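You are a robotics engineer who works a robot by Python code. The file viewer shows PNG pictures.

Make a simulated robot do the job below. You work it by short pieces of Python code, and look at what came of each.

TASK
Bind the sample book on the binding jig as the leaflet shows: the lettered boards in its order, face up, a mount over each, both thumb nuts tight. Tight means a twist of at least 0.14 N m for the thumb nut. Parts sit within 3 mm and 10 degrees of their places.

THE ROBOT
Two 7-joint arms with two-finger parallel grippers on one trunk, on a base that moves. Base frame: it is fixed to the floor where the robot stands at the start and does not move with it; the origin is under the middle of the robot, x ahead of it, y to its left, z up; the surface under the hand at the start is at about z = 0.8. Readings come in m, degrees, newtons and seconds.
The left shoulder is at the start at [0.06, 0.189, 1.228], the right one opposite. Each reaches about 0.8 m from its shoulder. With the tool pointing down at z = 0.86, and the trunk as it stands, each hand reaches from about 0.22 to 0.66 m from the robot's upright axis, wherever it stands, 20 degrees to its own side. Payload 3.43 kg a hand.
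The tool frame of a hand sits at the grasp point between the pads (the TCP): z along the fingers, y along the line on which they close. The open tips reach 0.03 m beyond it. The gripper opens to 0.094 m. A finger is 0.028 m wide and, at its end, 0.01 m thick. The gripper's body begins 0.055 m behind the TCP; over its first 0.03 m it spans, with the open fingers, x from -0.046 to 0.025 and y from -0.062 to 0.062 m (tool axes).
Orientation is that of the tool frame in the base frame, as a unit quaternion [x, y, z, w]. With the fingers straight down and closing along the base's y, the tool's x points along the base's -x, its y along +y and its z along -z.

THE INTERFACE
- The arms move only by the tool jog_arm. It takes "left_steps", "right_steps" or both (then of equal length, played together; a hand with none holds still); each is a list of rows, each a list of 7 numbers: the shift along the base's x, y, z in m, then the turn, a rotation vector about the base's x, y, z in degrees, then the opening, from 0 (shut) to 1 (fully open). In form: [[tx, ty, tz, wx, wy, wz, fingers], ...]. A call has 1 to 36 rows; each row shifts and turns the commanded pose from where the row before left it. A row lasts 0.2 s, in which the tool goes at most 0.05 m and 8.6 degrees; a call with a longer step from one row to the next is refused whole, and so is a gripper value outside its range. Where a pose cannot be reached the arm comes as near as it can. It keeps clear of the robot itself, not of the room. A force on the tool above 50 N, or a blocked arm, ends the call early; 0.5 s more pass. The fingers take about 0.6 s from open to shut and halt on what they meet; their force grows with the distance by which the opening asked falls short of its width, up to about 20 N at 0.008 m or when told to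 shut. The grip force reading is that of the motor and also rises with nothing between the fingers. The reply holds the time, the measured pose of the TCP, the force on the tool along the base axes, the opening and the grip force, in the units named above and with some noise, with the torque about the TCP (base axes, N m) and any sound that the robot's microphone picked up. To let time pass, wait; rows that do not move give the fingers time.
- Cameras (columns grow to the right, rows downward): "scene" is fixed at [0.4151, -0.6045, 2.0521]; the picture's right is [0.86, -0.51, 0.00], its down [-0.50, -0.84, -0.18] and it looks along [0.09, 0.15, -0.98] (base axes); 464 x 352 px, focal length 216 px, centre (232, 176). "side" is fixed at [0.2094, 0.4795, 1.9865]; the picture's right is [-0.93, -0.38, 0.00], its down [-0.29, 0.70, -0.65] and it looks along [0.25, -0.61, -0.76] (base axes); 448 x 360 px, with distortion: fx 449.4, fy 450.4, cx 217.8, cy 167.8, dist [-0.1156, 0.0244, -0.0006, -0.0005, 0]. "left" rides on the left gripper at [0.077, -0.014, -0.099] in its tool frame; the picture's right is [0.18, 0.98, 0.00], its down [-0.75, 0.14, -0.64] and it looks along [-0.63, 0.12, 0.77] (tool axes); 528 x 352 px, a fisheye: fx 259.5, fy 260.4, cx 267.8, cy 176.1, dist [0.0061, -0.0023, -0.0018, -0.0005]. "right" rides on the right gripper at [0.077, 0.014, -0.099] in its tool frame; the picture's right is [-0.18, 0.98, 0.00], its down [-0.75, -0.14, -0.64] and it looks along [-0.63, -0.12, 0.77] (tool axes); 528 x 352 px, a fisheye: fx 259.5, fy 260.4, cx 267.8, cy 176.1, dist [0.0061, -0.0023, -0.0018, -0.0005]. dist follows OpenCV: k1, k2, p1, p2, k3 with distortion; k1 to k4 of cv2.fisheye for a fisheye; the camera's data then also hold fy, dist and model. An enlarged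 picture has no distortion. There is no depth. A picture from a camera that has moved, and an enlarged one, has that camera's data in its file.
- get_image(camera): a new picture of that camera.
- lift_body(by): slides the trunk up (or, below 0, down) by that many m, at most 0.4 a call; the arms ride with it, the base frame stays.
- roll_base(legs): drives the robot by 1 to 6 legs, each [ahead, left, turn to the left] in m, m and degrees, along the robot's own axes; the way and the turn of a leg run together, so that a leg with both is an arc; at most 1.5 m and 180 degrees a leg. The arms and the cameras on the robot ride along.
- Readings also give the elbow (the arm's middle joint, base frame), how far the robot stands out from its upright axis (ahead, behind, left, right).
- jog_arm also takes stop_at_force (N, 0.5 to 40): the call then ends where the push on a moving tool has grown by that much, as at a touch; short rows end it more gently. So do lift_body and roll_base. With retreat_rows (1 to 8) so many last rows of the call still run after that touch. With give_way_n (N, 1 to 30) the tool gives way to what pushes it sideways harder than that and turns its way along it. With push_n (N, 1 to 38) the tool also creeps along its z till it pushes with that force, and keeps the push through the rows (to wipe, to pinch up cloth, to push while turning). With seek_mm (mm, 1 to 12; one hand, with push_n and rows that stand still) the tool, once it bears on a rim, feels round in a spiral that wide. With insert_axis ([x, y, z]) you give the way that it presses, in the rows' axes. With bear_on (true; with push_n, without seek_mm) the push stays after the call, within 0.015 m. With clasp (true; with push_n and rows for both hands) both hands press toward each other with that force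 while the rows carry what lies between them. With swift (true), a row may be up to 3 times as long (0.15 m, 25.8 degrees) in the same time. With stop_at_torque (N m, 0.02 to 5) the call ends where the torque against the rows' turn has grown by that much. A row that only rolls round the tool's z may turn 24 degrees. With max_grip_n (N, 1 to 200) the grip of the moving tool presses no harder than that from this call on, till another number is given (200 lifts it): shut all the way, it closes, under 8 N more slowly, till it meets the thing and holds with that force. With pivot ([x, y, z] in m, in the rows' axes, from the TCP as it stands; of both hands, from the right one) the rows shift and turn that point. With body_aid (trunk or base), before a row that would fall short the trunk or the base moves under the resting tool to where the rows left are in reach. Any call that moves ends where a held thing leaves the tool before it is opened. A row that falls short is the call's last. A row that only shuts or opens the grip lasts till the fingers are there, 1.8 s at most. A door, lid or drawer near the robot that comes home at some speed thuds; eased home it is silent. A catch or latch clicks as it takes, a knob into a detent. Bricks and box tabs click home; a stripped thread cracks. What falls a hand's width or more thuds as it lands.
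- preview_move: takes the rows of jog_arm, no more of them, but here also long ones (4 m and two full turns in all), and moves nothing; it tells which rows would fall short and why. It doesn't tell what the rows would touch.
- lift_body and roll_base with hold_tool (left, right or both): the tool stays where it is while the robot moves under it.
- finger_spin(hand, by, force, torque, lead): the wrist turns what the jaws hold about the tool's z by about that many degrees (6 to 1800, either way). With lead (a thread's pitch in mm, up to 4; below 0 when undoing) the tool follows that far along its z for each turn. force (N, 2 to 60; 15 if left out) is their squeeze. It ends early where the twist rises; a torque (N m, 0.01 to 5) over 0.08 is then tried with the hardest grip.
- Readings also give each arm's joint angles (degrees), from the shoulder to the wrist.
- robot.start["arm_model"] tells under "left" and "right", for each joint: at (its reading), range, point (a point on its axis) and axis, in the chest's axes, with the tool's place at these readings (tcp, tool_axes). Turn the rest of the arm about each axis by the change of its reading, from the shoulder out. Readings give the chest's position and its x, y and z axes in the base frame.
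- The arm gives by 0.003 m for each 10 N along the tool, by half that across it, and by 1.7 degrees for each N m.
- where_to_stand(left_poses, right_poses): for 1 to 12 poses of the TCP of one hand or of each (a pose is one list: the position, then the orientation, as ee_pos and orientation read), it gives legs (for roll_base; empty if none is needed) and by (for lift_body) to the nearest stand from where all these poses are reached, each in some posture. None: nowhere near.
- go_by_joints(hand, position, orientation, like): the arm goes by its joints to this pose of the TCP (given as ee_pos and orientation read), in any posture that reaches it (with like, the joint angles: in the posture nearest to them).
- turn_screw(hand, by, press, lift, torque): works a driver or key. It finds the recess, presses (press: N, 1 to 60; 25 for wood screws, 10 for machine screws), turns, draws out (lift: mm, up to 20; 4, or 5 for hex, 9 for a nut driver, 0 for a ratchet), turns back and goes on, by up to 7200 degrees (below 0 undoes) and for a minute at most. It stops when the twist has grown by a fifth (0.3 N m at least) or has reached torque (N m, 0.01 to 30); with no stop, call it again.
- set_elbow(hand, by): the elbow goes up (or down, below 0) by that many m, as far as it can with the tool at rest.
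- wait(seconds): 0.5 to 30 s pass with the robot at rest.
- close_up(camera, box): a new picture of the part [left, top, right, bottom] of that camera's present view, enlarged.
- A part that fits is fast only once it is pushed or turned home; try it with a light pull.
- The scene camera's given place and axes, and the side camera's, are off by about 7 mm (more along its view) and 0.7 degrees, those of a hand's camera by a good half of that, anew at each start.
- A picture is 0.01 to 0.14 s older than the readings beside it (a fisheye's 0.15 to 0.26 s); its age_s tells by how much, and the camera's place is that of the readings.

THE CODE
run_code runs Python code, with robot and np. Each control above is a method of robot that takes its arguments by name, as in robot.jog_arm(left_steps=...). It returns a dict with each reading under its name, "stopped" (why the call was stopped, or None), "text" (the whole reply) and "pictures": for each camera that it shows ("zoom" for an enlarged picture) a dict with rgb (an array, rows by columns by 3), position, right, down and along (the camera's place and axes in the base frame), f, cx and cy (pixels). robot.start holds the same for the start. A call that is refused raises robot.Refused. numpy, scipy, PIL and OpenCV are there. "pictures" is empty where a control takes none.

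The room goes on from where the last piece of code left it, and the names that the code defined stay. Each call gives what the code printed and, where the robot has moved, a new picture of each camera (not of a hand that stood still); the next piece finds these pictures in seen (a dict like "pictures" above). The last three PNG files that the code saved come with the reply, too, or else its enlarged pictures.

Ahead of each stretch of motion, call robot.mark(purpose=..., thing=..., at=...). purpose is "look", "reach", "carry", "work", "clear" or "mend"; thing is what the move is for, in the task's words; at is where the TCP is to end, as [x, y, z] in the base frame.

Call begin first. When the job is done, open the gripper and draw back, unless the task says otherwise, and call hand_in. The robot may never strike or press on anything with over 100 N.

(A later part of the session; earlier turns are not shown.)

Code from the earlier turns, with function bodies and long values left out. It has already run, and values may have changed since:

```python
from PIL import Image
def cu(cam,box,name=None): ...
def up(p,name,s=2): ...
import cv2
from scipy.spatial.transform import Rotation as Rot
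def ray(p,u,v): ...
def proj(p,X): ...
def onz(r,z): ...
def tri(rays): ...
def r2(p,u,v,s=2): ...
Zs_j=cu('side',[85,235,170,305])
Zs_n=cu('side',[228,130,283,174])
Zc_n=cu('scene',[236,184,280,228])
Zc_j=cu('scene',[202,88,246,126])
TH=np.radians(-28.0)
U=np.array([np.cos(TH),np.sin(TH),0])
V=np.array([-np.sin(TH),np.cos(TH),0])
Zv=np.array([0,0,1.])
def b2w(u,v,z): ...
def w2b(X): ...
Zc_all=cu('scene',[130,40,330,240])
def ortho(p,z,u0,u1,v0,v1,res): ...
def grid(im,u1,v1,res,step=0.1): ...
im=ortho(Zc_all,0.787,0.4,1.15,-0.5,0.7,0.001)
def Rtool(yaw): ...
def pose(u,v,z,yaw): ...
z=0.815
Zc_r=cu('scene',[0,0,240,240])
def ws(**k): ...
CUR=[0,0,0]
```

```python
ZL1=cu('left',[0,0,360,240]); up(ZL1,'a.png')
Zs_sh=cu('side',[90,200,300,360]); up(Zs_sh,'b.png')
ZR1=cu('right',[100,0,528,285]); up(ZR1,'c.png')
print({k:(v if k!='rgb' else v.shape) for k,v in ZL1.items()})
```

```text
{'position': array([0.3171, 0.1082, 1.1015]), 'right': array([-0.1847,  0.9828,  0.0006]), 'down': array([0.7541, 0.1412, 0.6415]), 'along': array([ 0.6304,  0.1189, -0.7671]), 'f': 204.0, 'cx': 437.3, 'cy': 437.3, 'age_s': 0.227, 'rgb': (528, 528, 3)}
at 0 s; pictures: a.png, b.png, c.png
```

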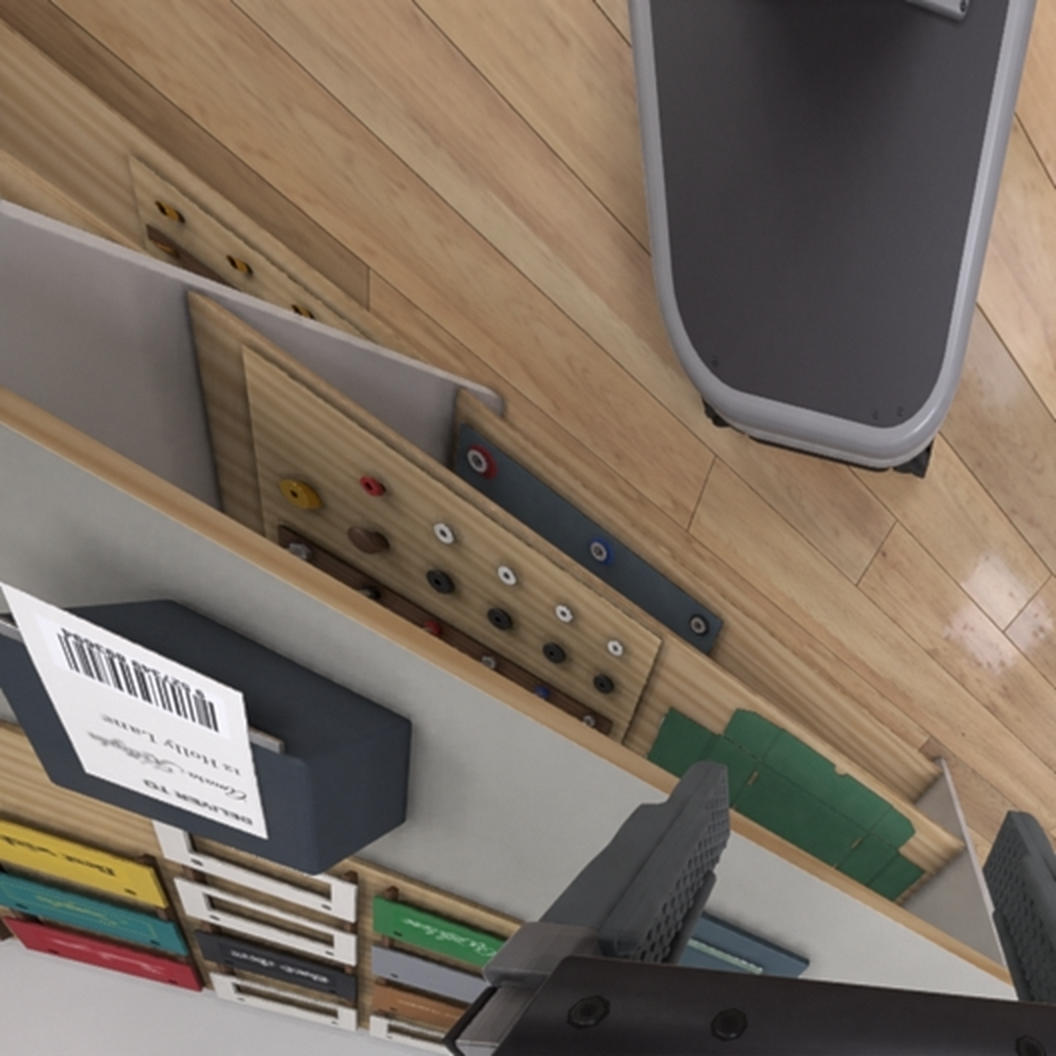

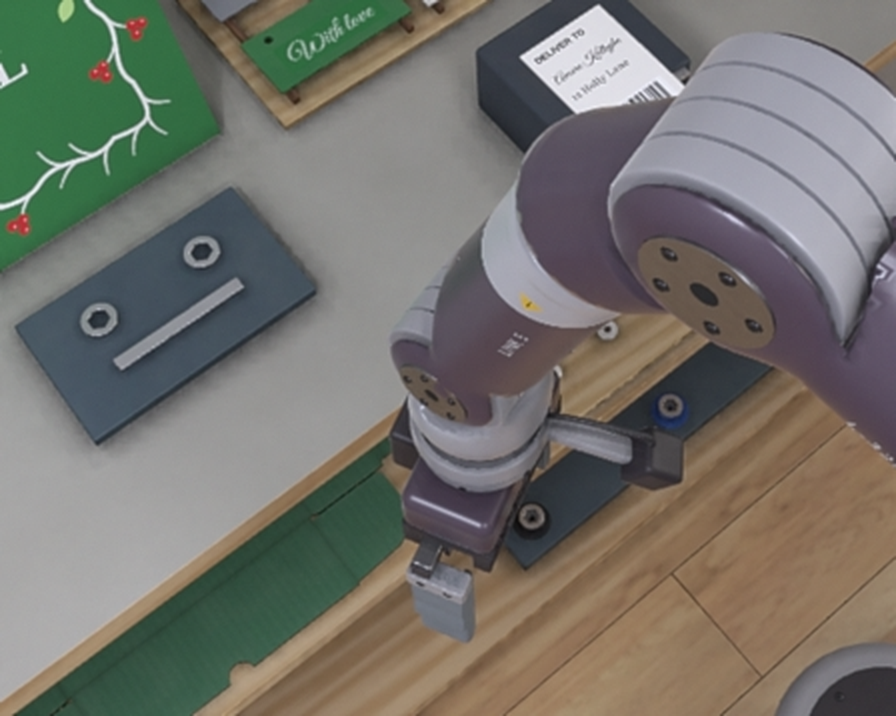

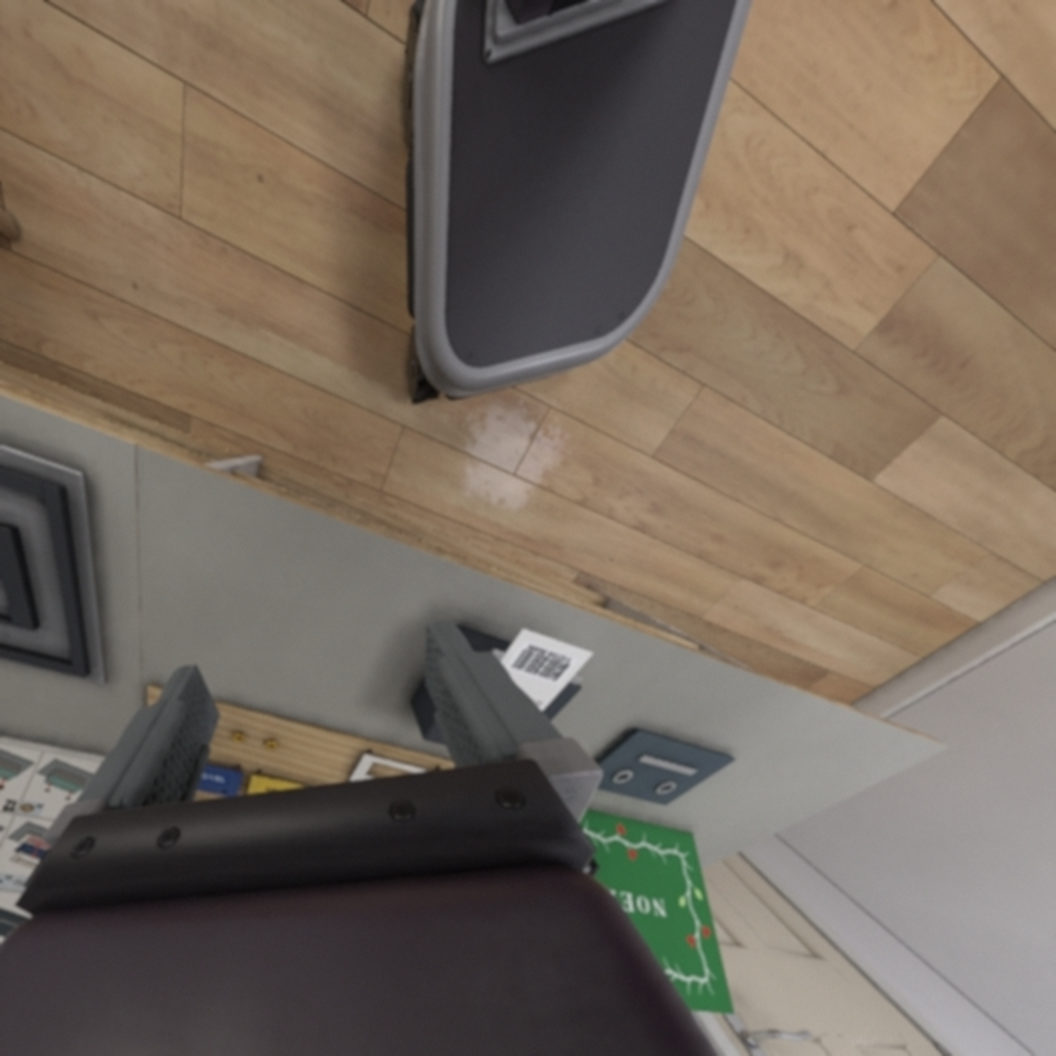

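```python
for k,(a,b) in {'blue':((599,551),(670,404)),'black':((698,624),(531,515)),'notch':((843,773),(240,668)),'white':((615,648),(608,328))}.items():
    X,e=tri([r2(ZL1,*a),r2(Zs_sh,*b)]); print(k,w2b(X),e)
print('div floor',w2b(onz(r2(ZL1,503,413),0)),w2b(onz(r2(ZR1,260,457),0)),w2b(onz(r2(ZL1,945,760),0)))
X,e=tri([r2(ZL1,503,410),r2(ZR1,260,457)]);print(w2b(X),e)
for q in [(0,388),(500,675),(1000,965)]: print('edge L',w2b(onz(r2(ZL1,*q),0.775)))
for q in [(0,387),(140,443),(945,745)]: print('edge R',w2b(onz(r2(ZR1,*q),0.775)))
for zz in (0.1,0.15,0.2):
    print(zz,[onz(r2(ZL1,*q),zz)[:2] for q in [(630,0),(655,260),(800,450),(925,476),(975,270),(1035,0)]])
    print(zz,[onz(r2(ZR1,*q),zz)[:2] for q in [(405,60),(408,300),(412,403),(540,378),(690,230),(750,0)]])
```

```text
blue [ 0.4648 -0.0336  0.4128] [np.float64(0.006918552772224639), np.float64(0.0069185527722246945)]
black [0.5239 0.074  0.2329] [np.float64(0.006800503917056389), np.float64(0.006800503917056377)]
notch [0.4941 0.3924 0.4785] [np.float64(0.003464530398130509), np.float64(0.003464530398130441)]
white [0.4039 0.1136 0.7775] [np.float64(0.025864902104096813), np.float64(0.025864902104096848)]
div floor [ 0.5176 -0.3848  0.    ] [ 0.4771 -0.4049  0.    ] [0.4902 0.7088 0.    ]
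[ 0.4961 -0.3971 -0.0054] [np.float64(0.020584643478579957), np.float64(0.020584643478579908)]
edge L [ 0.4685 -0.1484  0.775 ]
edge L [0.4648 0.0779 0.775 ]
edge L [0.4597 0.6335 0.775 ]
edge R [ 0.453  -0.5096  0.775 ]
edge R [ 0.4554 -0.4051  0.775 ]
edge R [0.457  0.7286 0.775 ]
0.1 [array([-0.0922, -0.2536]), array([ 0.0822, -0.2522]), array([ 0.2325, -0.0377]), array([0.2239, 0.1807]), array([0.0063, 0.1957]), array([-0.1781,  0.2022])]
0.1 [array([-0.1775, -0.2133]), array([ 0.0566, -0.214 ]), array([ 0.2046, -0.2085]), array([0.2158, 0.0621]), array([0.0691, 0.2863]), array([-0.1293,  0.2753])]
0.15 [array([-0.0718, -0.2356]), array([ 0.0939, -0.2342]), array([ 0.2367, -0.0304]), array([0.2285, 0.1771]), array([0.0218, 0.1913]), array([-0.1533,  0.1976])]
0.15 [array([-0.1576, -0.2231]), array([ 0.0654, -0.2237]), array([ 0.2064, -0.2185]), array([0.2171, 0.0393]), array([0.0773, 0.2529]), array([-0.1117,  0.2424])]
0.2 [array([-0.0514, -0.2175]), array([ 0.1057, -0.2162]), array([ 0.2409, -0.0231]), array([0.2332, 0.1735]), array([0.0374, 0.187 ]), array([-0.1286,  0.1929])]
0.2 [array([-0.1377, -0.2329]), array([ 0.0742, -0.2335]), array([ 0.2083, -0.2285]), array([0.2184, 0.0165]), array([0.0856, 0.2195]), array([-0.0941,  0.2095])]
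at 0 s; pictures: none, as the robot has not moved
```

```python
def Rtilt(yaw,tilt):  # lean the tips toward +U by tilt deg
    return Rot.from_rotvec(-V*np.radians(tilt)).as_matrix()@Rtool(yaw)
print(Rtilt(-90,5)[:,2]@U)
def pose(u,v,z,yaw,tilt=0): return list(b2w(u,v,z))+list(Rot.from_matrix(Rtilt(yaw,tilt)).as_quat())
for u,t in ((0.985,0),(1.0,0),(1.02,5),(1.03,5)):
  for v in np.arange(-0.45,0.2,0.08):
    print(u,t,round(v,2),end=' R ');ws(right_poses=[pose(u,v,z,-90,t)])
```

```text
0.08715574274765818
0.985 0 -0.45 R None legs: None by: None
0.985 0 -0.37 R None legs: None by: None
0.985 0 -0.29 R None legs: None by: None
0.985 0 -0.21 R None legs: None by: None
0.985 0 -0.13 R None legs: None by: None
0.985 0 -0.05 R None legs: None by: None
0.985 0 0.03 R None legs: None by: None
0.985 0 0.11 R None legs: None by: None
0.985 0 0.19 R None legs: None by: None
1.0 0 -0.45 R None legs: None by: None
1.0 0 -0.37 R None legs: None by: None
1.0 0 -0.29 R None legs: None by: None
1.0 0 -0.21 R None legs: None by: None
1.0 0 -0.13 R None legs: None by: None
1.0 0 -0.05 R None legs: None by: None
1.0 0 0.03 R None legs: None by: None
1.0 0 0.11 R None legs: None by: None
1.0 0 0.19 R None legs: None by: None
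1.02 5 -0.45 R None legs: None by: None
1.02 5 -0.37 R None legs: None by: None
1.02 5 -0.29 R None legs: None by: None
1.02 5 -0.21 R None legs: None by: None
1.02 5 -0.13 R None legs: None by: None
1.02 5 -0.05 R None legs: None by: None
1.02 5 0.03 R None legs: None by: None
1.02 5 0.11 R None legs: None by: None
1.02 5 0.19 R None legs: None by: None
1.03 5 -0.45 R None legs: None by: None
1.03 5 -0.37 R None legs: None by: None
1.03 5 -0.29 R None legs: None by: None
1.03 5 -0.21 R None legs: None by: None
1.03 5 -0.13 R None legs: None by: None
1.03 5 -0.05 R None legs: None by: None
1.03 5 0.03 R None legs: None by: None
1.03 5 0.11 R None legs: None by: None
1.03 5 0.19 R None legs: None by: None
at 0 s; pictures: scene, side
```

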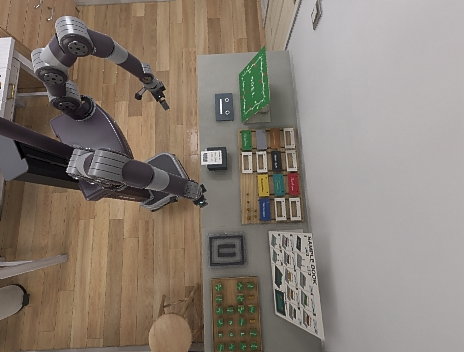

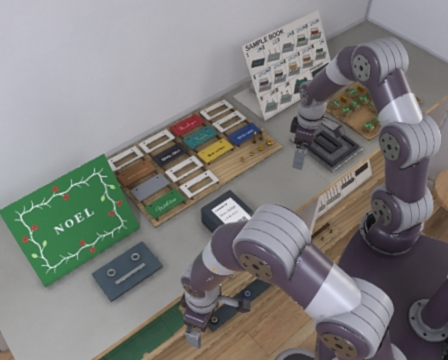

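```python
S0=robot.start
def prev(pos,R,st=None,hand='right'):
    st=st or S0
    p0=np.array(st[hand+'_ee_pos']);R0=Rot.from_quat(st[hand+'_orientation'])
    w=(Rot.from_matrix(R)*R0.inv()).as_rotvec(degrees=True)
    return robot.preview_move(**{hand+'_steps':[list(np.array(pos)-p0)+list(w)+[1]]})
Rstd=np.diag([-1.,1,-1])
for r,t in ((0.55,0),(0.56,0),(0.57,0),(0.58,5),(0.59,5),(0.60,5),(0.61,10),(0.62,10)):
    R=Rot.from_rotvec([-np.radians(t),0,0]).as_matrix()@Rstd
    o=prev([0.06,-0.189-r,0.90],R); print(r,t,R[:,2],o['text'])
```

```text
0.55 0 [ 0.  0. -1.] every row is in reach
0.56 0 [ 0.  0. -1.] every row is in reach
0.57 0 [ 0.  0. -1.] every row is in reach
0.58 5 [ 0.     -0.0872 -0.9962] every row is in reach
0.59 5 [ 0.     -0.0872 -0.9962] every row is in reach
0.6 5 [ 0.     -0.0872 -0.9962] right hand would fall short: row 1 (row 1: joint 6 at its end (1 is at the shoulder); short by 0.012 m and 0.0 degrees; no clear posture reaches the last pose from here; it does with the base -0.071 m ahead and -0.071 to the left; it does with the tool turned by [-15.0, 0.0, 0.0] degrees about the base axes; with body_aid the robot looks for a place from which the rows are in reach)
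0.61 10 [ 0.     -0.1736 -0.9848] every row is in reach
0.62 10 [ 0.     -0.1736 -0.9848] right hand would fall short: row 1 (row 1: joint 6 at its end (1 is at the shoulder); short by 0.007 m and 0.0 degrees; no clear posture reaches the last pose from here; it does with the base -0.071 m ahead and -0.071 to the left; it does with the tool turned by [-15.0, 0.0, 0.0] degrees about the base axes; with body_aid the robot looks for a place from which the rows are in reach)
at 0 s; pictures: scene, side
```

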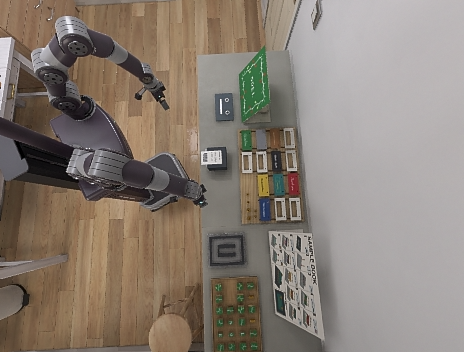

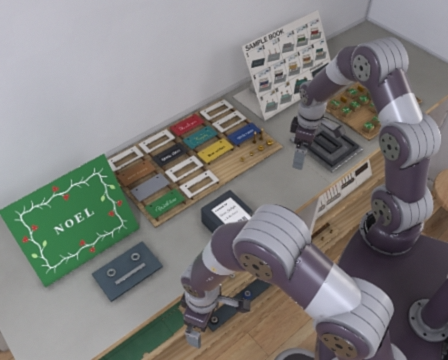

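```python
ST={'s':robot.start}
def upd(r,show=True):
    ST['s']=r
    if show:
        p=np.array(r['right_ee_pos'])
        print('t',r['t'],'stop',r['stopped'],'uvz',w2b(p),'F',r['right_ft_force'],'T',r['right_ft_torque'],'open',r['right_opening'],'gf',r['right_gripper_force'],'q',r['right_joint angles'],'chest',r['chest position'][2])
    return r
def leg_to(u,v,head):
    x,y,h=ST['s']['robot x, y, heading']; h=np.radians(h)
    tgt=b2w(u,v,0)[:2]; dh=np.radians(head)+TH-h
    d=np.array([[np.cos(h),np.sin(h)],[-np.sin(h),np.cos(h)]])@(tgt-[x,y])
    if abs(dh)>1e-4:
        A=np.array([[np.sin(dh),-(1-np.cos(dh))],[1-np.cos(dh),np.sin(dh)]])/dh
        d=np.linalg.solve(A,d)
    return [float(d[0]),float(d[1]),float(np.degrees(dh))]
def base_uv():
    x,y,h=ST['s']['robot x, y, heading']; return w2b(np.array([x,y,0]))[:2],h-np.degrees(TH)
# keep start pictures for calibration
START_Z={'ZL1':ZL1,'ZR1':ZR1}
leg=leg_to(0.15,-0.184,90); print(leg)
robot.mark(purpose='reach',thing='binding posts on the tray',at=list(b2w(0.583,0.138,1.06)))
r=upd(robot.roll_base(legs=[leg])); print(r['text']); print(base_uv())
```

```text
[-0.08440002166285582, -0.23298347586575605, 62.0]
t 3.2 stop None uvz [0.5775 0.1424 1.0599] F [-0.8, 0.2, -0.1] T [0.04, 0.0, -0.01] open 0.0939 gf 0.1 q [43.0, 17.5, 24.8, 104.5, 0.0, 33.2, -43.0] chest 1.2282
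t: 3.2
left_ee_pos: [0.1194, 0.179, 1.0018]
left_orientation: [-0.516, 0.857, 0.001, -0.002]
left_ft_force: [0.5, 0.0, -0.2]
left_ft_torque: [0.0, 0.0, 0.02]
left_opening: 0.094
left_gripper_force: 0.0
left_joint angles: [-11.1, 24.5, 25.4, 108.7, -0.1, 21.4, 11.2]
left_elbow: [0.0394, 0.0756, 1.4494]
right_ee_pos: [0.5768, -0.1454, 1.0599]
right_orientation: [-0.516, 0.856, 0.001, -0.001]
right_ft_force: [-0.8, 0.2, -0.1]
right_ft_torque: [0.04, 0.0, -0.01]
right_opening: 0.0939
right_gripper_force: 0.1
right_joint angles: [43.0, 17.5, 24.8, 104.5, 0.0, 33.2, -43.0]
right_elbow: [0.4097, -0.2029, 1.4715]
trunk travel left (down, up): [-0.8, 0.19]
robot x, y, heading: [0.0421, -0.2295, 62.0]
stands out: [0.443, 0.259, 0.265, 0.495]
chest position: [0.0445, -0.2272, 1.2282]
chest axes: [[0.4679, 0.8838, -0.0014], [-0.8838, 0.4679, 0.0004], [0.001, 0.0011, 1.0]]
(array([ 0.1449, -0.1829]), np.float64(90.0))
at 3 s; pictures: scene, right, left, side
```

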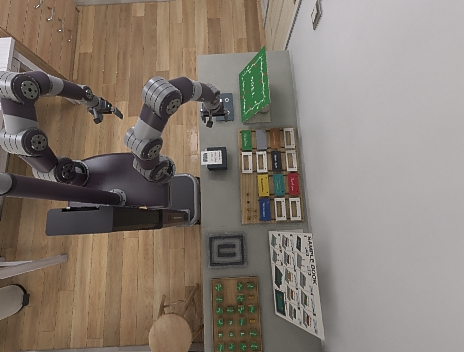

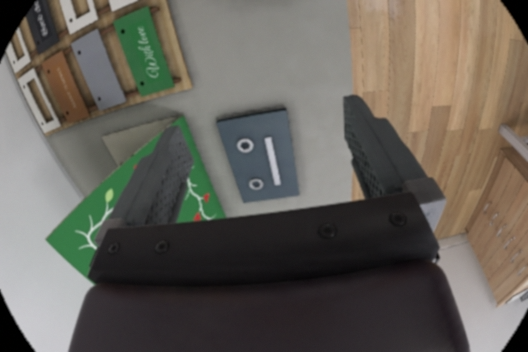

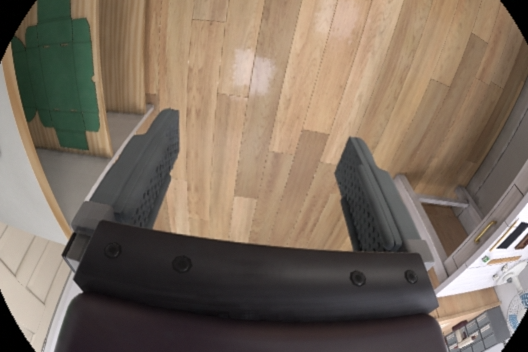

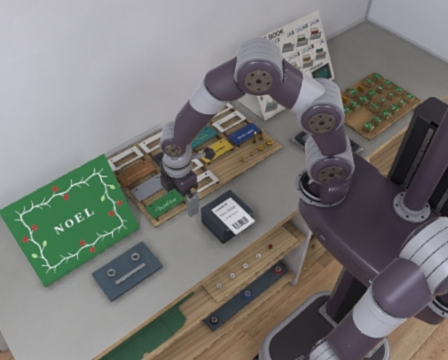

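```python
R1j=cu('right',[205,95,315,205]); up(R1j,'a.png')
R1t=cu('right',[20,0,200,135]); up(R1t,'b.png')
L1=cu('left',[0,0,300,200]); up(L1,'c.png')
for p in (R1j,R1t,L1): print({k:(v if k!='rgb' else v.shape) for k,v in p.items()})
```

```text
{'position': array([ 0.5271, -0.2066,  1.1592]), 'right': array([-0.782 ,  0.6232,  0.0016]), 'down': array([0.4796, 0.6001, 0.6402]), 'along': array([ 0.3981,  0.5014, -0.7682]), 'f': 1186.7, 'cx': 302.5, 'cy': 391.1, 'age_s': 0.18, 'rgb': (528, 528, 3)}
{'position': array([ 0.5271, -0.2066,  1.1592]), 'right': array([-0.782 ,  0.6232,  0.0016]), 'down': array([0.4796, 0.6001, 0.6402]), 'along': array([ 0.3981,  0.5014, -0.7682]), 'f': 266.5, 'cx': 571.2, 'cy': 571.2, 'age_s': 0.18, 'rgb': (528, 528, 3)}
{'position': array([0.096 , 0.1045, 1.1017]), 'right': array([-0.9546,  0.2979,  0.0019]), 'down': array([0.2296, 0.7316, 0.6419]), 'along': array([ 0.1898,  0.6131, -0.7668]), 'f': 230.2, 'cx': 493.5, 'cy': 493.5, 'age_s': 0.22, 'rgb': (528, 528, 3)}
at 3 s; pictures: a.png, b.png, c.png
```

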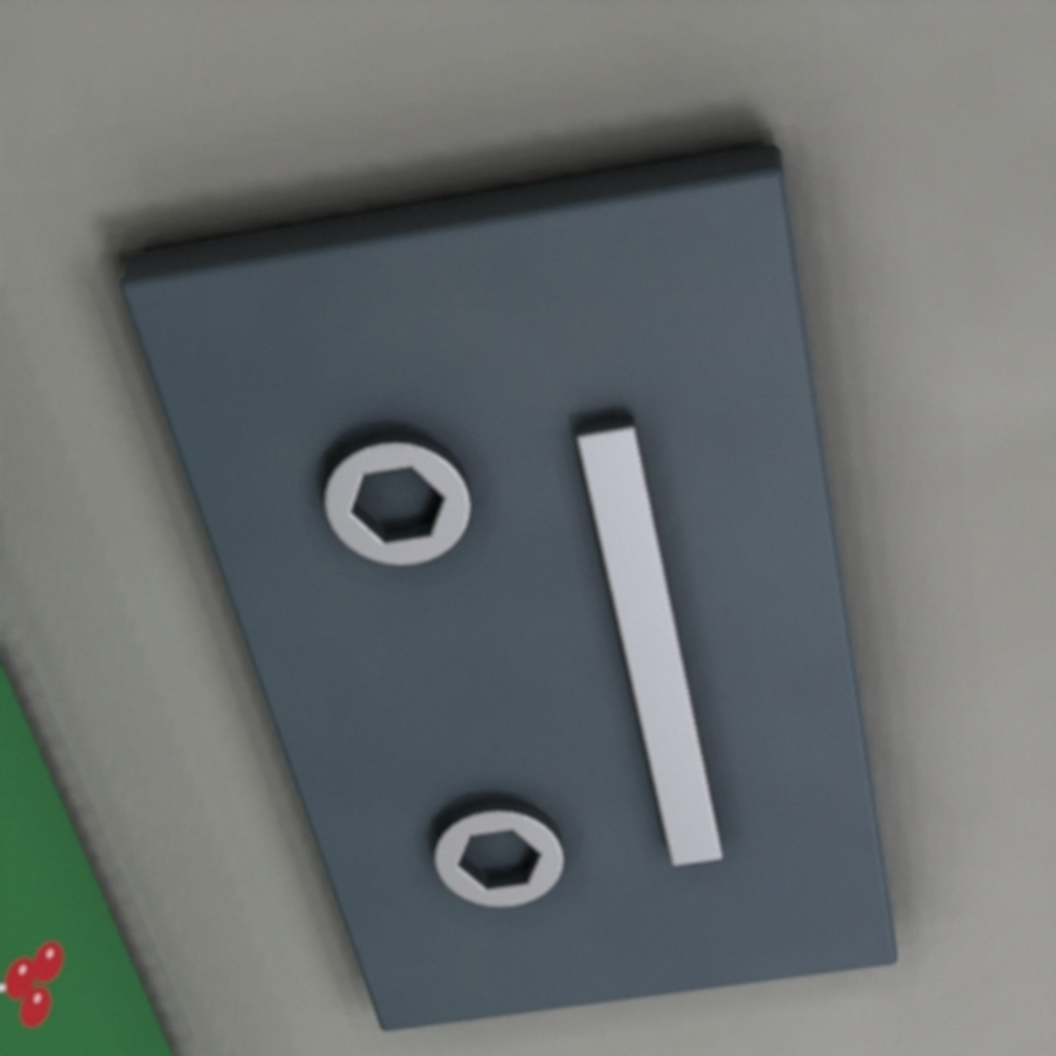

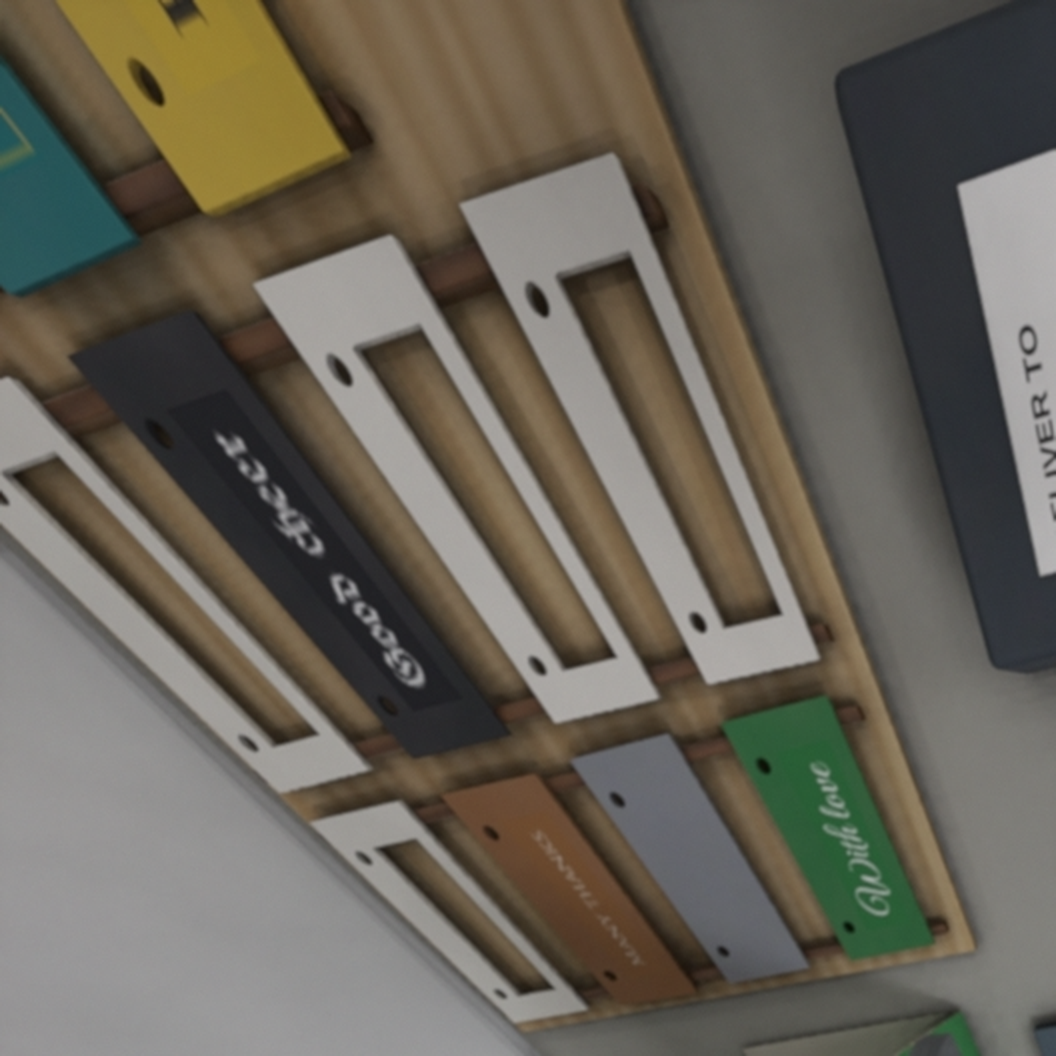

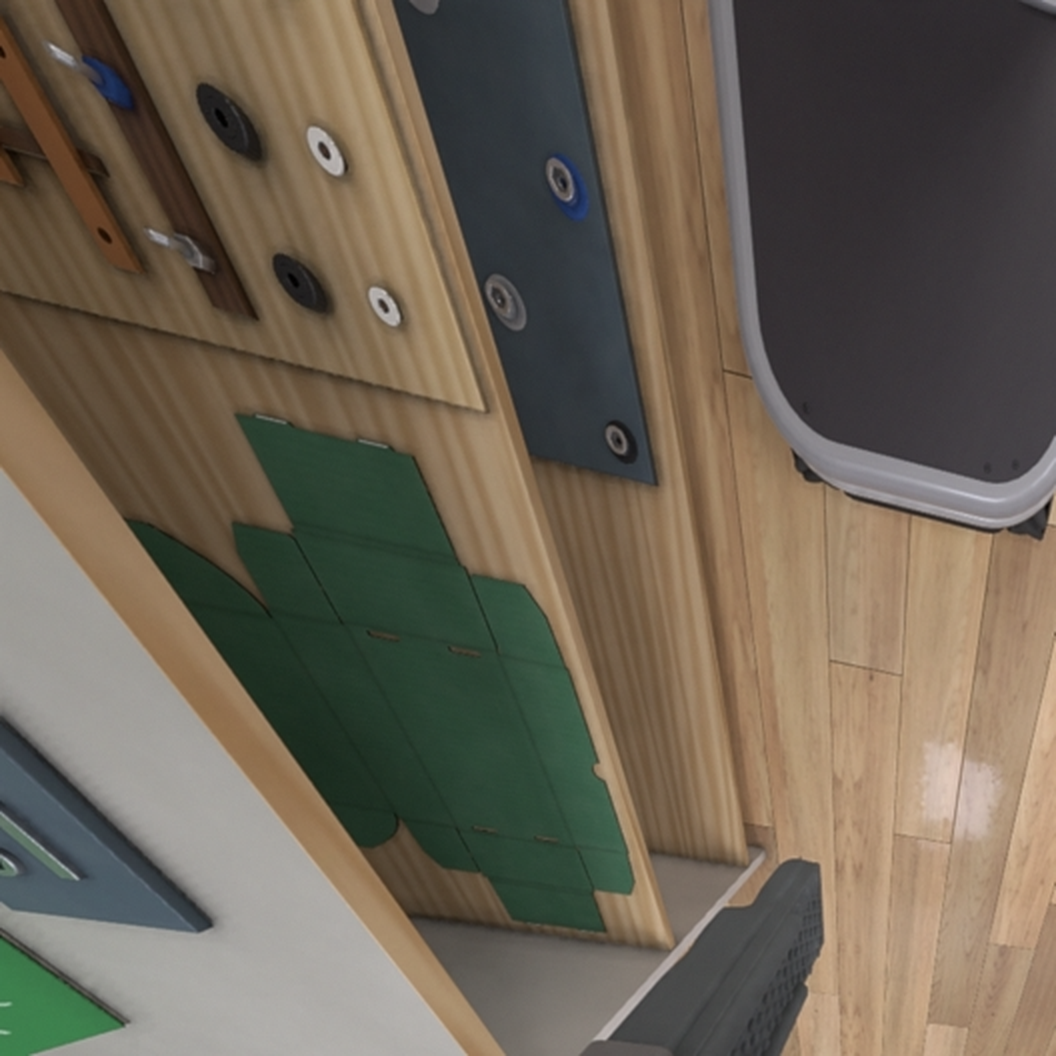

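```python
from scipy.optimize import least_squares
CAL={c:np.zeros(6) for c in('scene','side','left','right')}
def cal(p,cam,d=None):
    d=CAL[cam] if d is None else d
    R=np.stack([p['right'],p['down'],p['along']],1)
    u_,s_,vt=np.linalg.svd(R);R=u_@vt
    R2=R@Rot.from_rotvec(d[3:]).as_matrix()
    q=dict(p);q['position']=np.array(p['position'])+R@d[:3];q['right'],q['down'],q['along']=R2.T
    return q
Zs_t=cu('side',[100,85,290,235]); Zc_t=cu('scene',[232,122,312,182]); up(Zc_t,'a.png'); up(Zs_t,'b.png')
for nm,obs in {'black':[(ZL1,698,624),(L1,617,440),(Zs_sh,531,515)],'blue':[(ZL1,599,551),(L1,561,180),(Zs_sh,670,404)],'notch':[(ZL1,843,773),(L1,598,771),(Zs_sh,240,668)],'bar':[(L1,657,484),(Zs_sh,527,567)],'bd':[(ZL1,661,638),(L1,488,410)]}.items():
    X,e=tri([r2(*o) for o in obs]); print(nm,w2b(X),np.array(e))
for zz in (0.18,0.2,0.22): print(zz,[w2b(onz(r2(L1,*q),zz))[:2] for q in [(605,20),(695,540),(748,862)]], 'base',[w2b(onz(r2(L1,*q),zz))[:2] for q in [(710,10),(740,300)]])
print([w2b(onz(r2(L1,*q),0.0)) for q in [(763,852),(745,850)]])
```

```text
black [0.537  0.0655 0.19  ] [0.0083 0.0031 0.0056]
blue [ 0.537  -0.1153  0.1919] [0.0101 0.0037 0.0075]
notch [0.4965 0.393  0.47  ] [0.0045 0.0016 0.0029]
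bar [0.4967 0.1    0.183 ] [0.001 0.001]
bd [0.4958 0.0872 0.4614] [0.0045 0.0045]
0.18 [array([ 0.4675, -0.2108]), array([0.4601, 0.1475]), array([0.4554, 0.647 ])] base [array([ 0.3692, -0.2339]), array([ 0.3658, -0.0739])]
0.2 [array([ 0.4581, -0.2032]), array([0.4509, 0.1473]), array([0.4463, 0.6359])] base [array([ 0.3619, -0.2259]), array([ 0.3586, -0.0693])]
0.22 [array([ 0.4488, -0.1957]), array([0.4417, 0.1471]), array([0.4372, 0.6249])] base [array([ 0.3547, -0.2178]), array([ 0.3514, -0.0647])]
[array([0.4968, 0.7119, 0.    ]), array([0.5402, 0.7147, 0.    ])]
at 3 s; pictures: a.png, b.png
```

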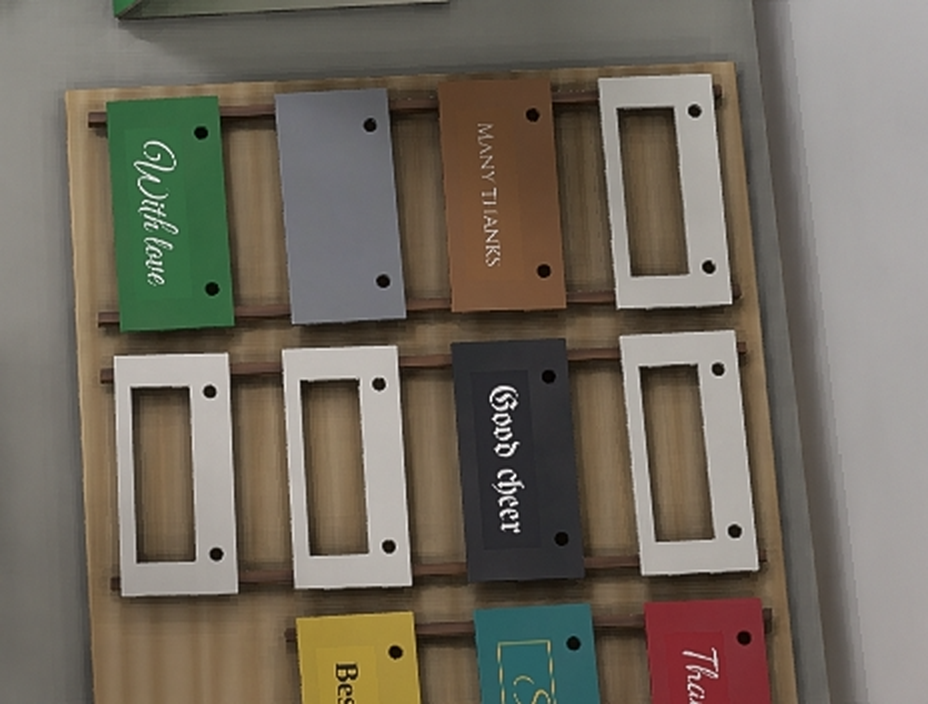

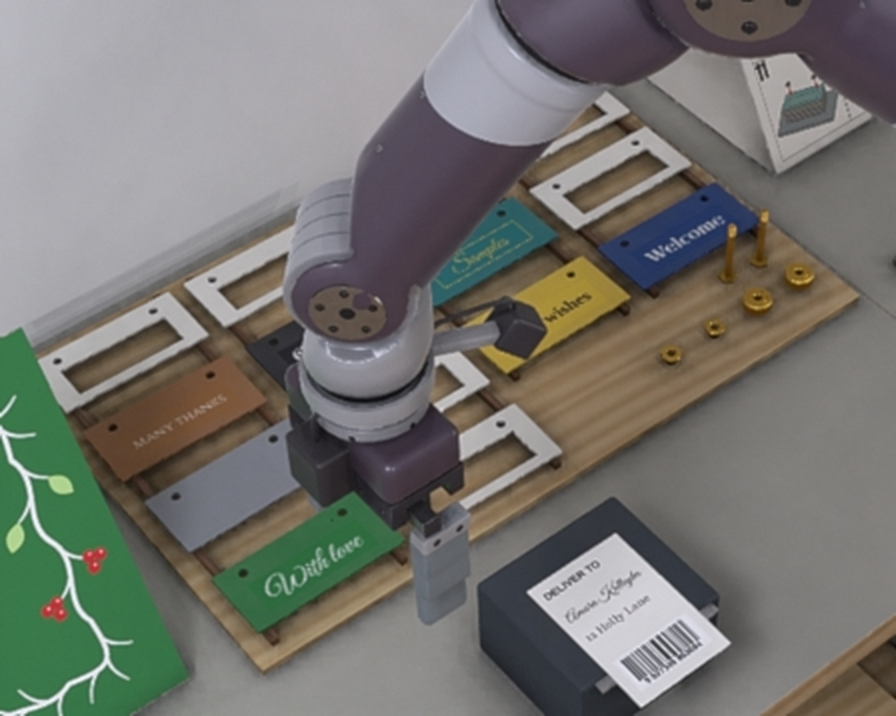

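```python
OBS=[]  # (name, cam, pic, u, v (native px), sigma px)
def ob(cam,p,d,sig=0.7,s=2):
    for k,(u,v) in d.items(): OBS.append((k,cam,p,(u+.5)/s-.5,(v+.5)/s-.5,sig))
ob('side',Zs_j,{'sockL':(289,378),'sockR':(533,217),'jigFL':(90,398),'jigFR':(605,63),'jigNL':(281,665),'jigNR':(807,303),'barNL':(343,498),'barFR':(617,280)})
ob('scene',Zc_j,{'sockL':(516,219),'sockR':(528,454),'jigFL':(615,93),'jigFR':(641,590),'jigNL':(293,110),'jigNR':(313,607),'barNL':(387,204),'barFR':(429,481)})
ob('right',R1j,{'sockL':(499,858),'sockR':(398,503),'jigFL':(383,1029),'jigFR':(123,283),'jigNL':(897,960),'jigNR':(780,168),'barNL':(722,858),'barFR':(578,436)},1.0)
ob('side',Zs_n,{'w1':(233,470),'w2':(384,377),'n1':(533,277),'n2':(678,187),'blueHL':(70,89),'blueNL':(139,247),'trayNR':(887,268)})
ob('scene',Zc_n,{'w1':(300,168),'w2':(307,292),'n1':(314,418),'n2':(321,546),'blueHL':(624,288),'blueNL':(484,237),'trayNR':(211,636)})
ob('scene',Zc_t,{'greenHL':(201,132),'greenHR':(212,289),'greyHL':(370,125),'greyHR':(383,281),'brownHL':(532,115),'brownHR':(544,271),'m4HL':(694,111),'m4HR':(708,267),'m1HL':(209,391),'m1HR':(216,554),'m2HL':(379,384),'m2HR':(389,546),'m3HL':(718,369),'yellowHL':(395,652)})
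ob('side',Zs_t,{'greenHL':(243,573),'greenHR':(342,512),'greyHL':(176,496),'greyHR':(273,438),'brownHL':(113,428),'brownHR':(210,376),'m4HL':(57,361),'m4HR':(154,311),'m1HR':(504,422),'m3HL':(205,283)})
ob('right',R1t,{'greenHL':(849,927),'greenHR':(763,766),'greyHL':(723,951),'greyHR':(617,799),'brownHL':(609,975),'brownHR':(491,833),'m4HL':(500,993),'m4HR':(364,858),'m1HL':(699,622),'m1HR':(538,299),'m2HL':(537,664),'m2HR':(341,370),'m3HL':(248,742),'yellowHL':(147,82)},1.0)
ob('right',ZR1,{'sockL':(665,788),'sockR':(623,777),'jigNL':(734,760),'jigNR':(637,729),'w1':(270,743),'w2':(238,736),'trayNR':(148,686)},1.0)
ob('left',ZL1,{'sblack':(698,624),'sblue':(599,551),'snotch':(843,773),'sbd':(661,638),'jigNL':(809,962),'sw1':(615,648),'sw2':(563,612),'sb1':(603,681),'sb2':(554,650)},1.0)
ob('left',L1,{'sblack':(617,440),'sblue':(561,180),'snotch':(598,771),'sbd':(488,410),'sbar':(657,484),'sw1':(383,304),'sw2':(324,150),'sb1':(295,279),'sb2':(221,117),'jigNL':(205,931)},1.0)
ob('side',Zs_sh,{'sblack':(531,515),'sblue':(670,404),'snotch':(240,668),'sbar':(527,567),'sw2':(608,328)},1.0)
OBS=[o for o in OBS if not(o[0]=='jigNL' and o[1]=='left') and not(o[0]=='sw2' and o[1]=='side')]
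PRI={'scene':(0.008,0.7),'side':(0.008,0.7),'left':(0.004,0.4),'right':(0.004,0.4)}
FLAT=[['greenHL','greenHR','greyHL','greyHR','brownHL','brownHR','m4HL','m4HR','m1HL','m1HR','m2HL','m2HR','m3HL','yellowHL','blueHL','blueNL'],['jigFL','jigFR','jigNL','jigNR']]
PTS={}
def BA(verbose=True):
    names=sorted({o[0] for o in OBS if sum(q[0]==o[0] for q in OBS)>1}); cams=list(CAL)
    X0=[PTS.get(n) if n in PTS else tri([ray(cal(o[2],o[1]),o[3],o[4]) for o in OBS if o[0]==n])[0] for n in names]
    ix={n:i for i,n in enumerate(names)}
    groups={}
    for o in OBS:
        if o[0] in ix: groups.setdefault(id(o[2]),[]).append(o)
    def res(x,det=False):
        C={c:x[6*i:6*i+6] for i,c in enumerate(cams)};X=x[24:].reshape(-1,3);out=[];lab=[]
        for g in groups.values():
            q=cal(g[0][2],g[0][1],C[g[0][1]])
            e=(proj(q,X[[ix[o[0]] for o in g]])-np.array([[o[3],o[4]] for o in g]))/np.array([[o[5]] for o in g])
            out.append(e.ravel());lab+=[(o[0],o[1],e[j]) for j,o in enumerate(g)]
        for c in cams: out.append(C[c]/np.r_[[PRI[c][0]]*3,[np.radians(PRI[c][1])]*3])
        for f in FLAT:
            zz=X[[ix[n] for n in f if n in ix],2]; out.append((zz-zz.mean())/0.0005)
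        return lab if det else np.concatenate(out)
    s=least_squares(res,np.r_[np.concatenate([CAL[c] for c in cams]),np.ravel(X0)],x_scale=0.001,loss='soft_l1',f_scale=2)
    for i,c in enumerate(cams): CAL[c]=s.x[6*i:6*i+6]
    for n in names: PTS[n]=s.x[24:].reshape(-1,3)[ix[n]]
    cov=np.linalg.inv(s.jac.T@s.jac);sd=np.sqrt(np.diag(cov))
    for i,c in enumerate(cams): print(c,CAL[c][:3]*1000,np.degrees(CAL[c][3:]),'sd',sd[6*i:6*i+3]*1000,np.degrees(sd[6*i+3:6*i+6]))
    print('cost',s.cost,'n',len(s.fun)); print('big',[(a,b,np.round(e,1)) for a,b,e in res(s.x,True) if np.abs(e).max()>2.5])
    if verbose:
        for n in names: print(n,w2b(PTS[n]),sd[24+3*ix[n]:27+3*ix[n]]*1000)
BA()
```

```text
scene [-4.1192 -0.7646  5.7146] [-0.024  -0.6563  0.3422] sd [5.6794 4.7743 5.9197] [0.1955 0.2385 0.2519]
side [ -2.8722   9.3288 -12.7288] [ 0.5663 -0.0058 -0.0458] sd [4.2642 5.5404 6.3643] [0.1759 0.1942 0.2122]
left [ 0.9736 -0.8576 -1.3138] [0.3323 0.0429 0.2477] sd [3.1393 3.3639 3.6586] [0.2143 0.2781 0.2904]
right [1.6217 0.5248 0.0898] [-0.3276  0.2727  0.1332] sd [2.3333 2.588  2.9126] [0.1467 0.1887 0.2059]
cost 25.097387308243718 n 252
big [('m3HL', 'side', array([ 4.6, -1.8]))]
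barFR [0.6025 0.2779 0.811 ] [2.9407 2.1867 4.7481]
barNL [0.5929 0.3777 0.812 ] [3.2289 2.4697 4.7583]
blueHL [ 0.8386 -0.2745  0.8146] [3.5061 4.0818 4.5742]
blueNL [ 0.7905 -0.2535  0.8144] [3.259  3.782  4.5811]
brownHL [0.9328 0.1425 0.8147] [4.4274 3.4655 4.5698]
brownHR [0.931  0.0584 0.8146] [4.2511 3.5513 4.5691]
greenHL [0.7609 0.1433 0.8147] [3.4407 2.6923 4.575 ]
greenHR [0.7609 0.0585 0.8147] [3.2783 2.7572 4.5749]
greyHL [0.8485 0.142  0.8147] [3.9333 3.0802 4.5723]
greyHR [0.8486 0.0575 0.8147] [3.7711 3.1636 4.572 ]
jigFL [0.6715 0.4174 0.8064] [3.7667 2.7923 4.7556]
jigFR [0.671  0.2377 0.8066] [3.1824 2.3269 4.7418]
jigNL [0.5623 0.4171 0.807 ] [3.2328 2.5644 4.7777]
jigNR [0.562  0.2376 0.8067] [2.611  1.9677 4.763 ]
m1HL [0.7556 0.0042 0.8147] [3.1799 2.8283 4.5742]
m1HR [ 0.7532 -0.0806  0.8148] [3.0797 3.0261 4.5695]
m2HL [0.842  0.003  0.8147] [3.6604 3.232  4.5718]
m2HR [ 0.8402 -0.081   0.8146] [3.5535 3.4375 4.5653]
m3HL [1.0147 0.0019 0.8145] [4.6775 4.069  4.5675]
m4HL [1.0165 0.14   0.8147] [4.9276 3.858  4.5681]
m4HR [1.0148 0.0555 0.8147] [4.751  3.9605 4.5666]
n1 [ 0.7259 -0.314   0.816 ] [3.0304 3.7931 4.697 ]
n2 [ 0.7253 -0.3584  0.8165] [3.0986 3.9941 4.7115]
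sb1 [0.5867 0.0421 0.4838] [ 6.7019  6.285  12.72  ]
sb2 [ 0.5872 -0.021   0.4852] [ 5.7507  6.6805 12.0233]
sbar [0.5155 0.0885 0.141 ] [ 4.79    5.3311 18.5423]
sbd [0.4899 0.0837 0.4616] [ 5.3417  4.6481 12.9199]
sblack [0.5474 0.0562 0.1604] [ 4.7907  5.7066 18.3116]
sblue [ 0.5462 -0.1296  0.1638] [ 4.013   8.8872 20.6803]
snotch [0.5035 0.3927 0.4536] [4.1568 2.9489 9.238 ]
sockL [0.6361 0.3699 0.8117] [3.4159 2.5391 4.7418]
sockR [0.636  0.2854 0.8113] [3.1376 2.3013 4.7313]
sw1 [0.5374 0.0405 0.4722] [ 5.6409  5.5881 12.5654]
sw2 [ 0.533  -0.0223  0.4783] [ 4.654   5.884  11.7174]
trayNR [ 0.6856 -0.3874  0.8026] [3.004  3.9828 4.8024]
w1 [ 0.7272 -0.2255  0.8125] [2.9422 3.4182 4.6855]
w2 [ 0.7266 -0.2697  0.8128] [2.9781 3.5995 4.6947]
yellowHL [ 0.8391 -0.1351  0.8147] [3.5142 3.6108 4.5603]
at 3 s; pictures: none, as the robot has not moved
```

```python
leg=leg_to(0.249,-0.196,90); leg[2]=0.0; print(leg)
robot.mark(purpose='reach',thing='binding posts on the tray',at=list(b2w(0.682,0.129,0.98)))
r=upd(robot.roll_base(legs=[leg])); print(base_uv())
if r['stopped'] is None:
    r=upd(robot.lift_body(by=-0.08)); print(r['text'])
```

```text
[-0.013128280232162276, -0.10408418268127727, 0.0]
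t 4.9 stop None uvz [0.6849 0.129  1.0582] F [0.5, 0.4, 0.5] T [-0.01, -0.01, 0.01] open 0.0939 gf 0.1 q [43.1, 17.6, 24.8, 104.4, 0.1, 33.2, -43.1] chest 1.2277
(array([ 0.2485, -0.1927]), np.float64(90.1))
t 6.4 stop None uvz [0.6827 0.1299 0.9806] F [-0.2, 0.2, 0.1] T [-0.03, 0.01, -0.02] open 0.0939 gf 0.1 q [43.0, 17.7, 24.6, 104.6, 0.0, 33.2, -43.0] chest 1.1481
t: 6.4
left_ee_pos: [0.2056, 0.1178, 0.9239]
left_orientation: [-0.516, 0.857, 0.001, -0.002]
left_ft_force: [-0.3, 0.2, 0.2]
left_ft_torque: [0.02, -0.02, 0.0]
left_opening: 0.094
left_gripper_force: 0.0
left_joint angles: [-11.2, 24.1, 25.9, 108.4, -0.1, 21.5, 11.3]
left_elbow: [0.1225, 0.015, 1.3681]
right_ee_pos: [0.6638, -0.2058, 0.9806]
right_orientation: [-0.516, 0.856, 0.001, -0.001]
right_ft_force: [-0.2, 0.2, 0.1]
right_ft_torque: [-0.03, 0.01, -0.02]
right_opening: 0.0939
right_gripper_force: 0.1
right_joint angles: [43.0, 17.7, 24.6, 104.6, 0.0, 33.2, -43.0]
right_elbow: [0.4948, -0.2656, 1.3934]
trunk travel left (down, up): [-0.72, 0.27]
robot x, y, heading: [0.1287, -0.2868, 62.1]
stands out: [0.442, 0.262, 0.265, 0.496]
chest position: [0.1308, -0.2871, 1.1481]
chest axes: [[0.4681, 0.8837, -0.0011], [-0.8837, 0.4681, 0.0008], [0.0012, 0.0006, 1.0]]
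at 6 s; pictures: scene, right, left, side
```

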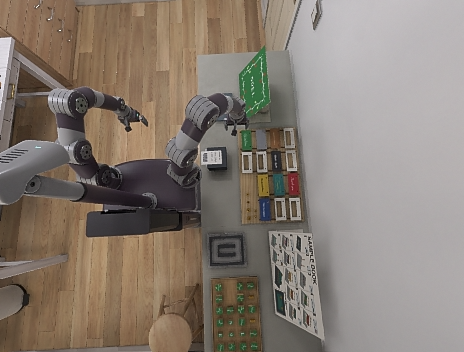

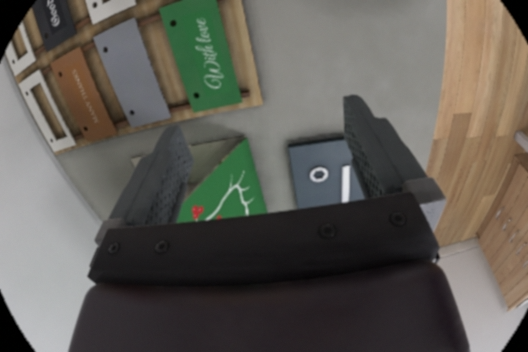

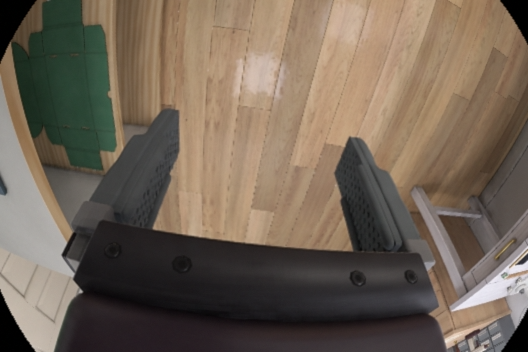

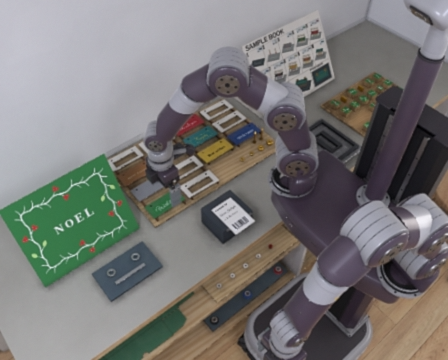

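```python
from scipy.ndimage import map_coordinates, gaussian_filter
def shot(cam): return robot.get_image(camera=cam)['pictures'][cam]
def zoomat(cam,full,X,half=44):
    u,v=proj(cal(full,cam),X)[0]; H,W=full['rgb'].shape[:2]
    l=int(np.clip(u-half,0,W-2*half)); t=int(np.clip(v-half,0,H-2*half))
    return cu(cam,[l,t,l+2*half,t+2*half])
def patch(q,X,half,res,ax=(U,V)):
    g=np.arange(-half,half+res/2,res); vv,uu=np.meshgrid(-g,-g)
    P=X+uu[...,None]*ax[0]+vv[...,None]*ax[1]
    m=proj(q,P.reshape(-1,3)).reshape(*uu.shape,2).astype(np.float32)
    return cv2.remap(q['rgb'],m[...,0],m[...,1],cv2.INTER_CUBIC)
def samp(q,P,img):
    m=proj(q,P.reshape(-1,3)); return np.stack([map_coordinates(img[...,c],[m[:,1],m[:,0]],order=1,mode='nearest') for c in range(3)],-1).reshape(*P.shape[:-1],3)
def circle(q,X,r,search=0.004,ax=(U,V),arc=None,w=0.0005):
    img=gaussian_filter(q['rgb'].astype(float),(0.8,0.8,0))
    a=np.radians(np.arange(0,360,7.5) if arc is None else np.linspace(*arc,40)); D=np.cos(a)[:,None]*ax[0]+np.sin(a)[:,None]*ax[1]
    g=np.arange(-search,search+1e-6,0.0004); C=X+g[:,None,None]*ax[0]+g[None,:,None]*ax[1]
    e=np.linalg.norm(samp(q,C[:,:,None]+D*(r+w),img)-samp(q,C[:,:,None]+D*(r-w),img),axis=-1)
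    sc=np.sqrt(e).mean(-1); i,j=np.unravel_index(sc.argmax(),sc.shape); c=C[i,j]
    for it,span in enumerate((0.001,0.0006)):
        rr=r+np.arange(-span,span+1e-6,0.00004)
        e=np.linalg.norm(samp(q,c+D[:,None]*(rr+0.00015)[None,:,None],img)-samp(q,c+D[:,None]*(rr-0.00015)[None,:,None],img),axis=-1)
        e=gaussian_filter(e,(0,2)); rm=rr[e.argmax(1)]; wt=np.sqrt(e.max(1)/e.max())
        s=least_squares(lambda x:wt*(rm-x[2]-x[0]*np.cos(a)-x[1]*np.sin(a)),[0,0,r],loss='soft_l1',f_scale=0.00008,x_scale=1e-3)
        c=c+s.x[0]*ax[0]+s.x[1]*ax[1]; r=s.x[2]
    return c,r,np.median(np.abs(s.fun))
def addcirc(name,cam,p,r,sig=0.6,search=0.004,X=None):
    q=cal(p,cam); c,rr,e=circle(q,PTS[name] if X is None else X,r,search)
    u,v=proj(q,c)[0]; OBS.append((name,cam,p,u,v,sig)); 
    print(name,w2b(c),'r %.2f e %.3f'%(rr*1000,e*1000),round(u),round(v)); return patch(q,c,r*2.2,r/30)
full=shot('right'); tiles=[]
for n in ['greenHL','greenHR','greyHL','greyHR','brownHL','brownHR','m4HR']:
    p=zoomat('right',full,PTS[n]); tiles.append(addcirc(n,'right',p,0.0036,sig=1.0))
p=zoomat('right',full,PTS['sockR']); tiles.append(addcirc('sockR','right',p,0.0135,sig=1.0)); R2j=p; up(p,'b.png')
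h=min(t.shape[0] for t in tiles); Image.fromarray(np.hstack([t[:h,:h] for t in tiles])).save('a.png')
```

```text
greenHL [0.7625 0.1431 0.8147] r 3.64 e 0.030 287 295
greenHR [0.7626 0.0585 0.8147] r 3.59 e 0.045 285 199
greyHL [0.8502 0.1422 0.8147] r 3.61 e 0.029 305 298
greyHR [0.8505 0.0576 0.8147] r 3.58 e 0.023 328 329
brownHL [0.9348 0.1429 0.8147] r 3.63 e 0.037 317 298
brownHR [0.9331 0.0584 0.8146] r 3.41 e 0.127 291 451
m4HR [1.0172 0.0557 0.8147] r 3.34 e 0.132 197 448
sockR [0.6371 0.2859 0.8113] r 12.54 e 0.034 253 270
at 6 s; pictures: b.png, a.png
```

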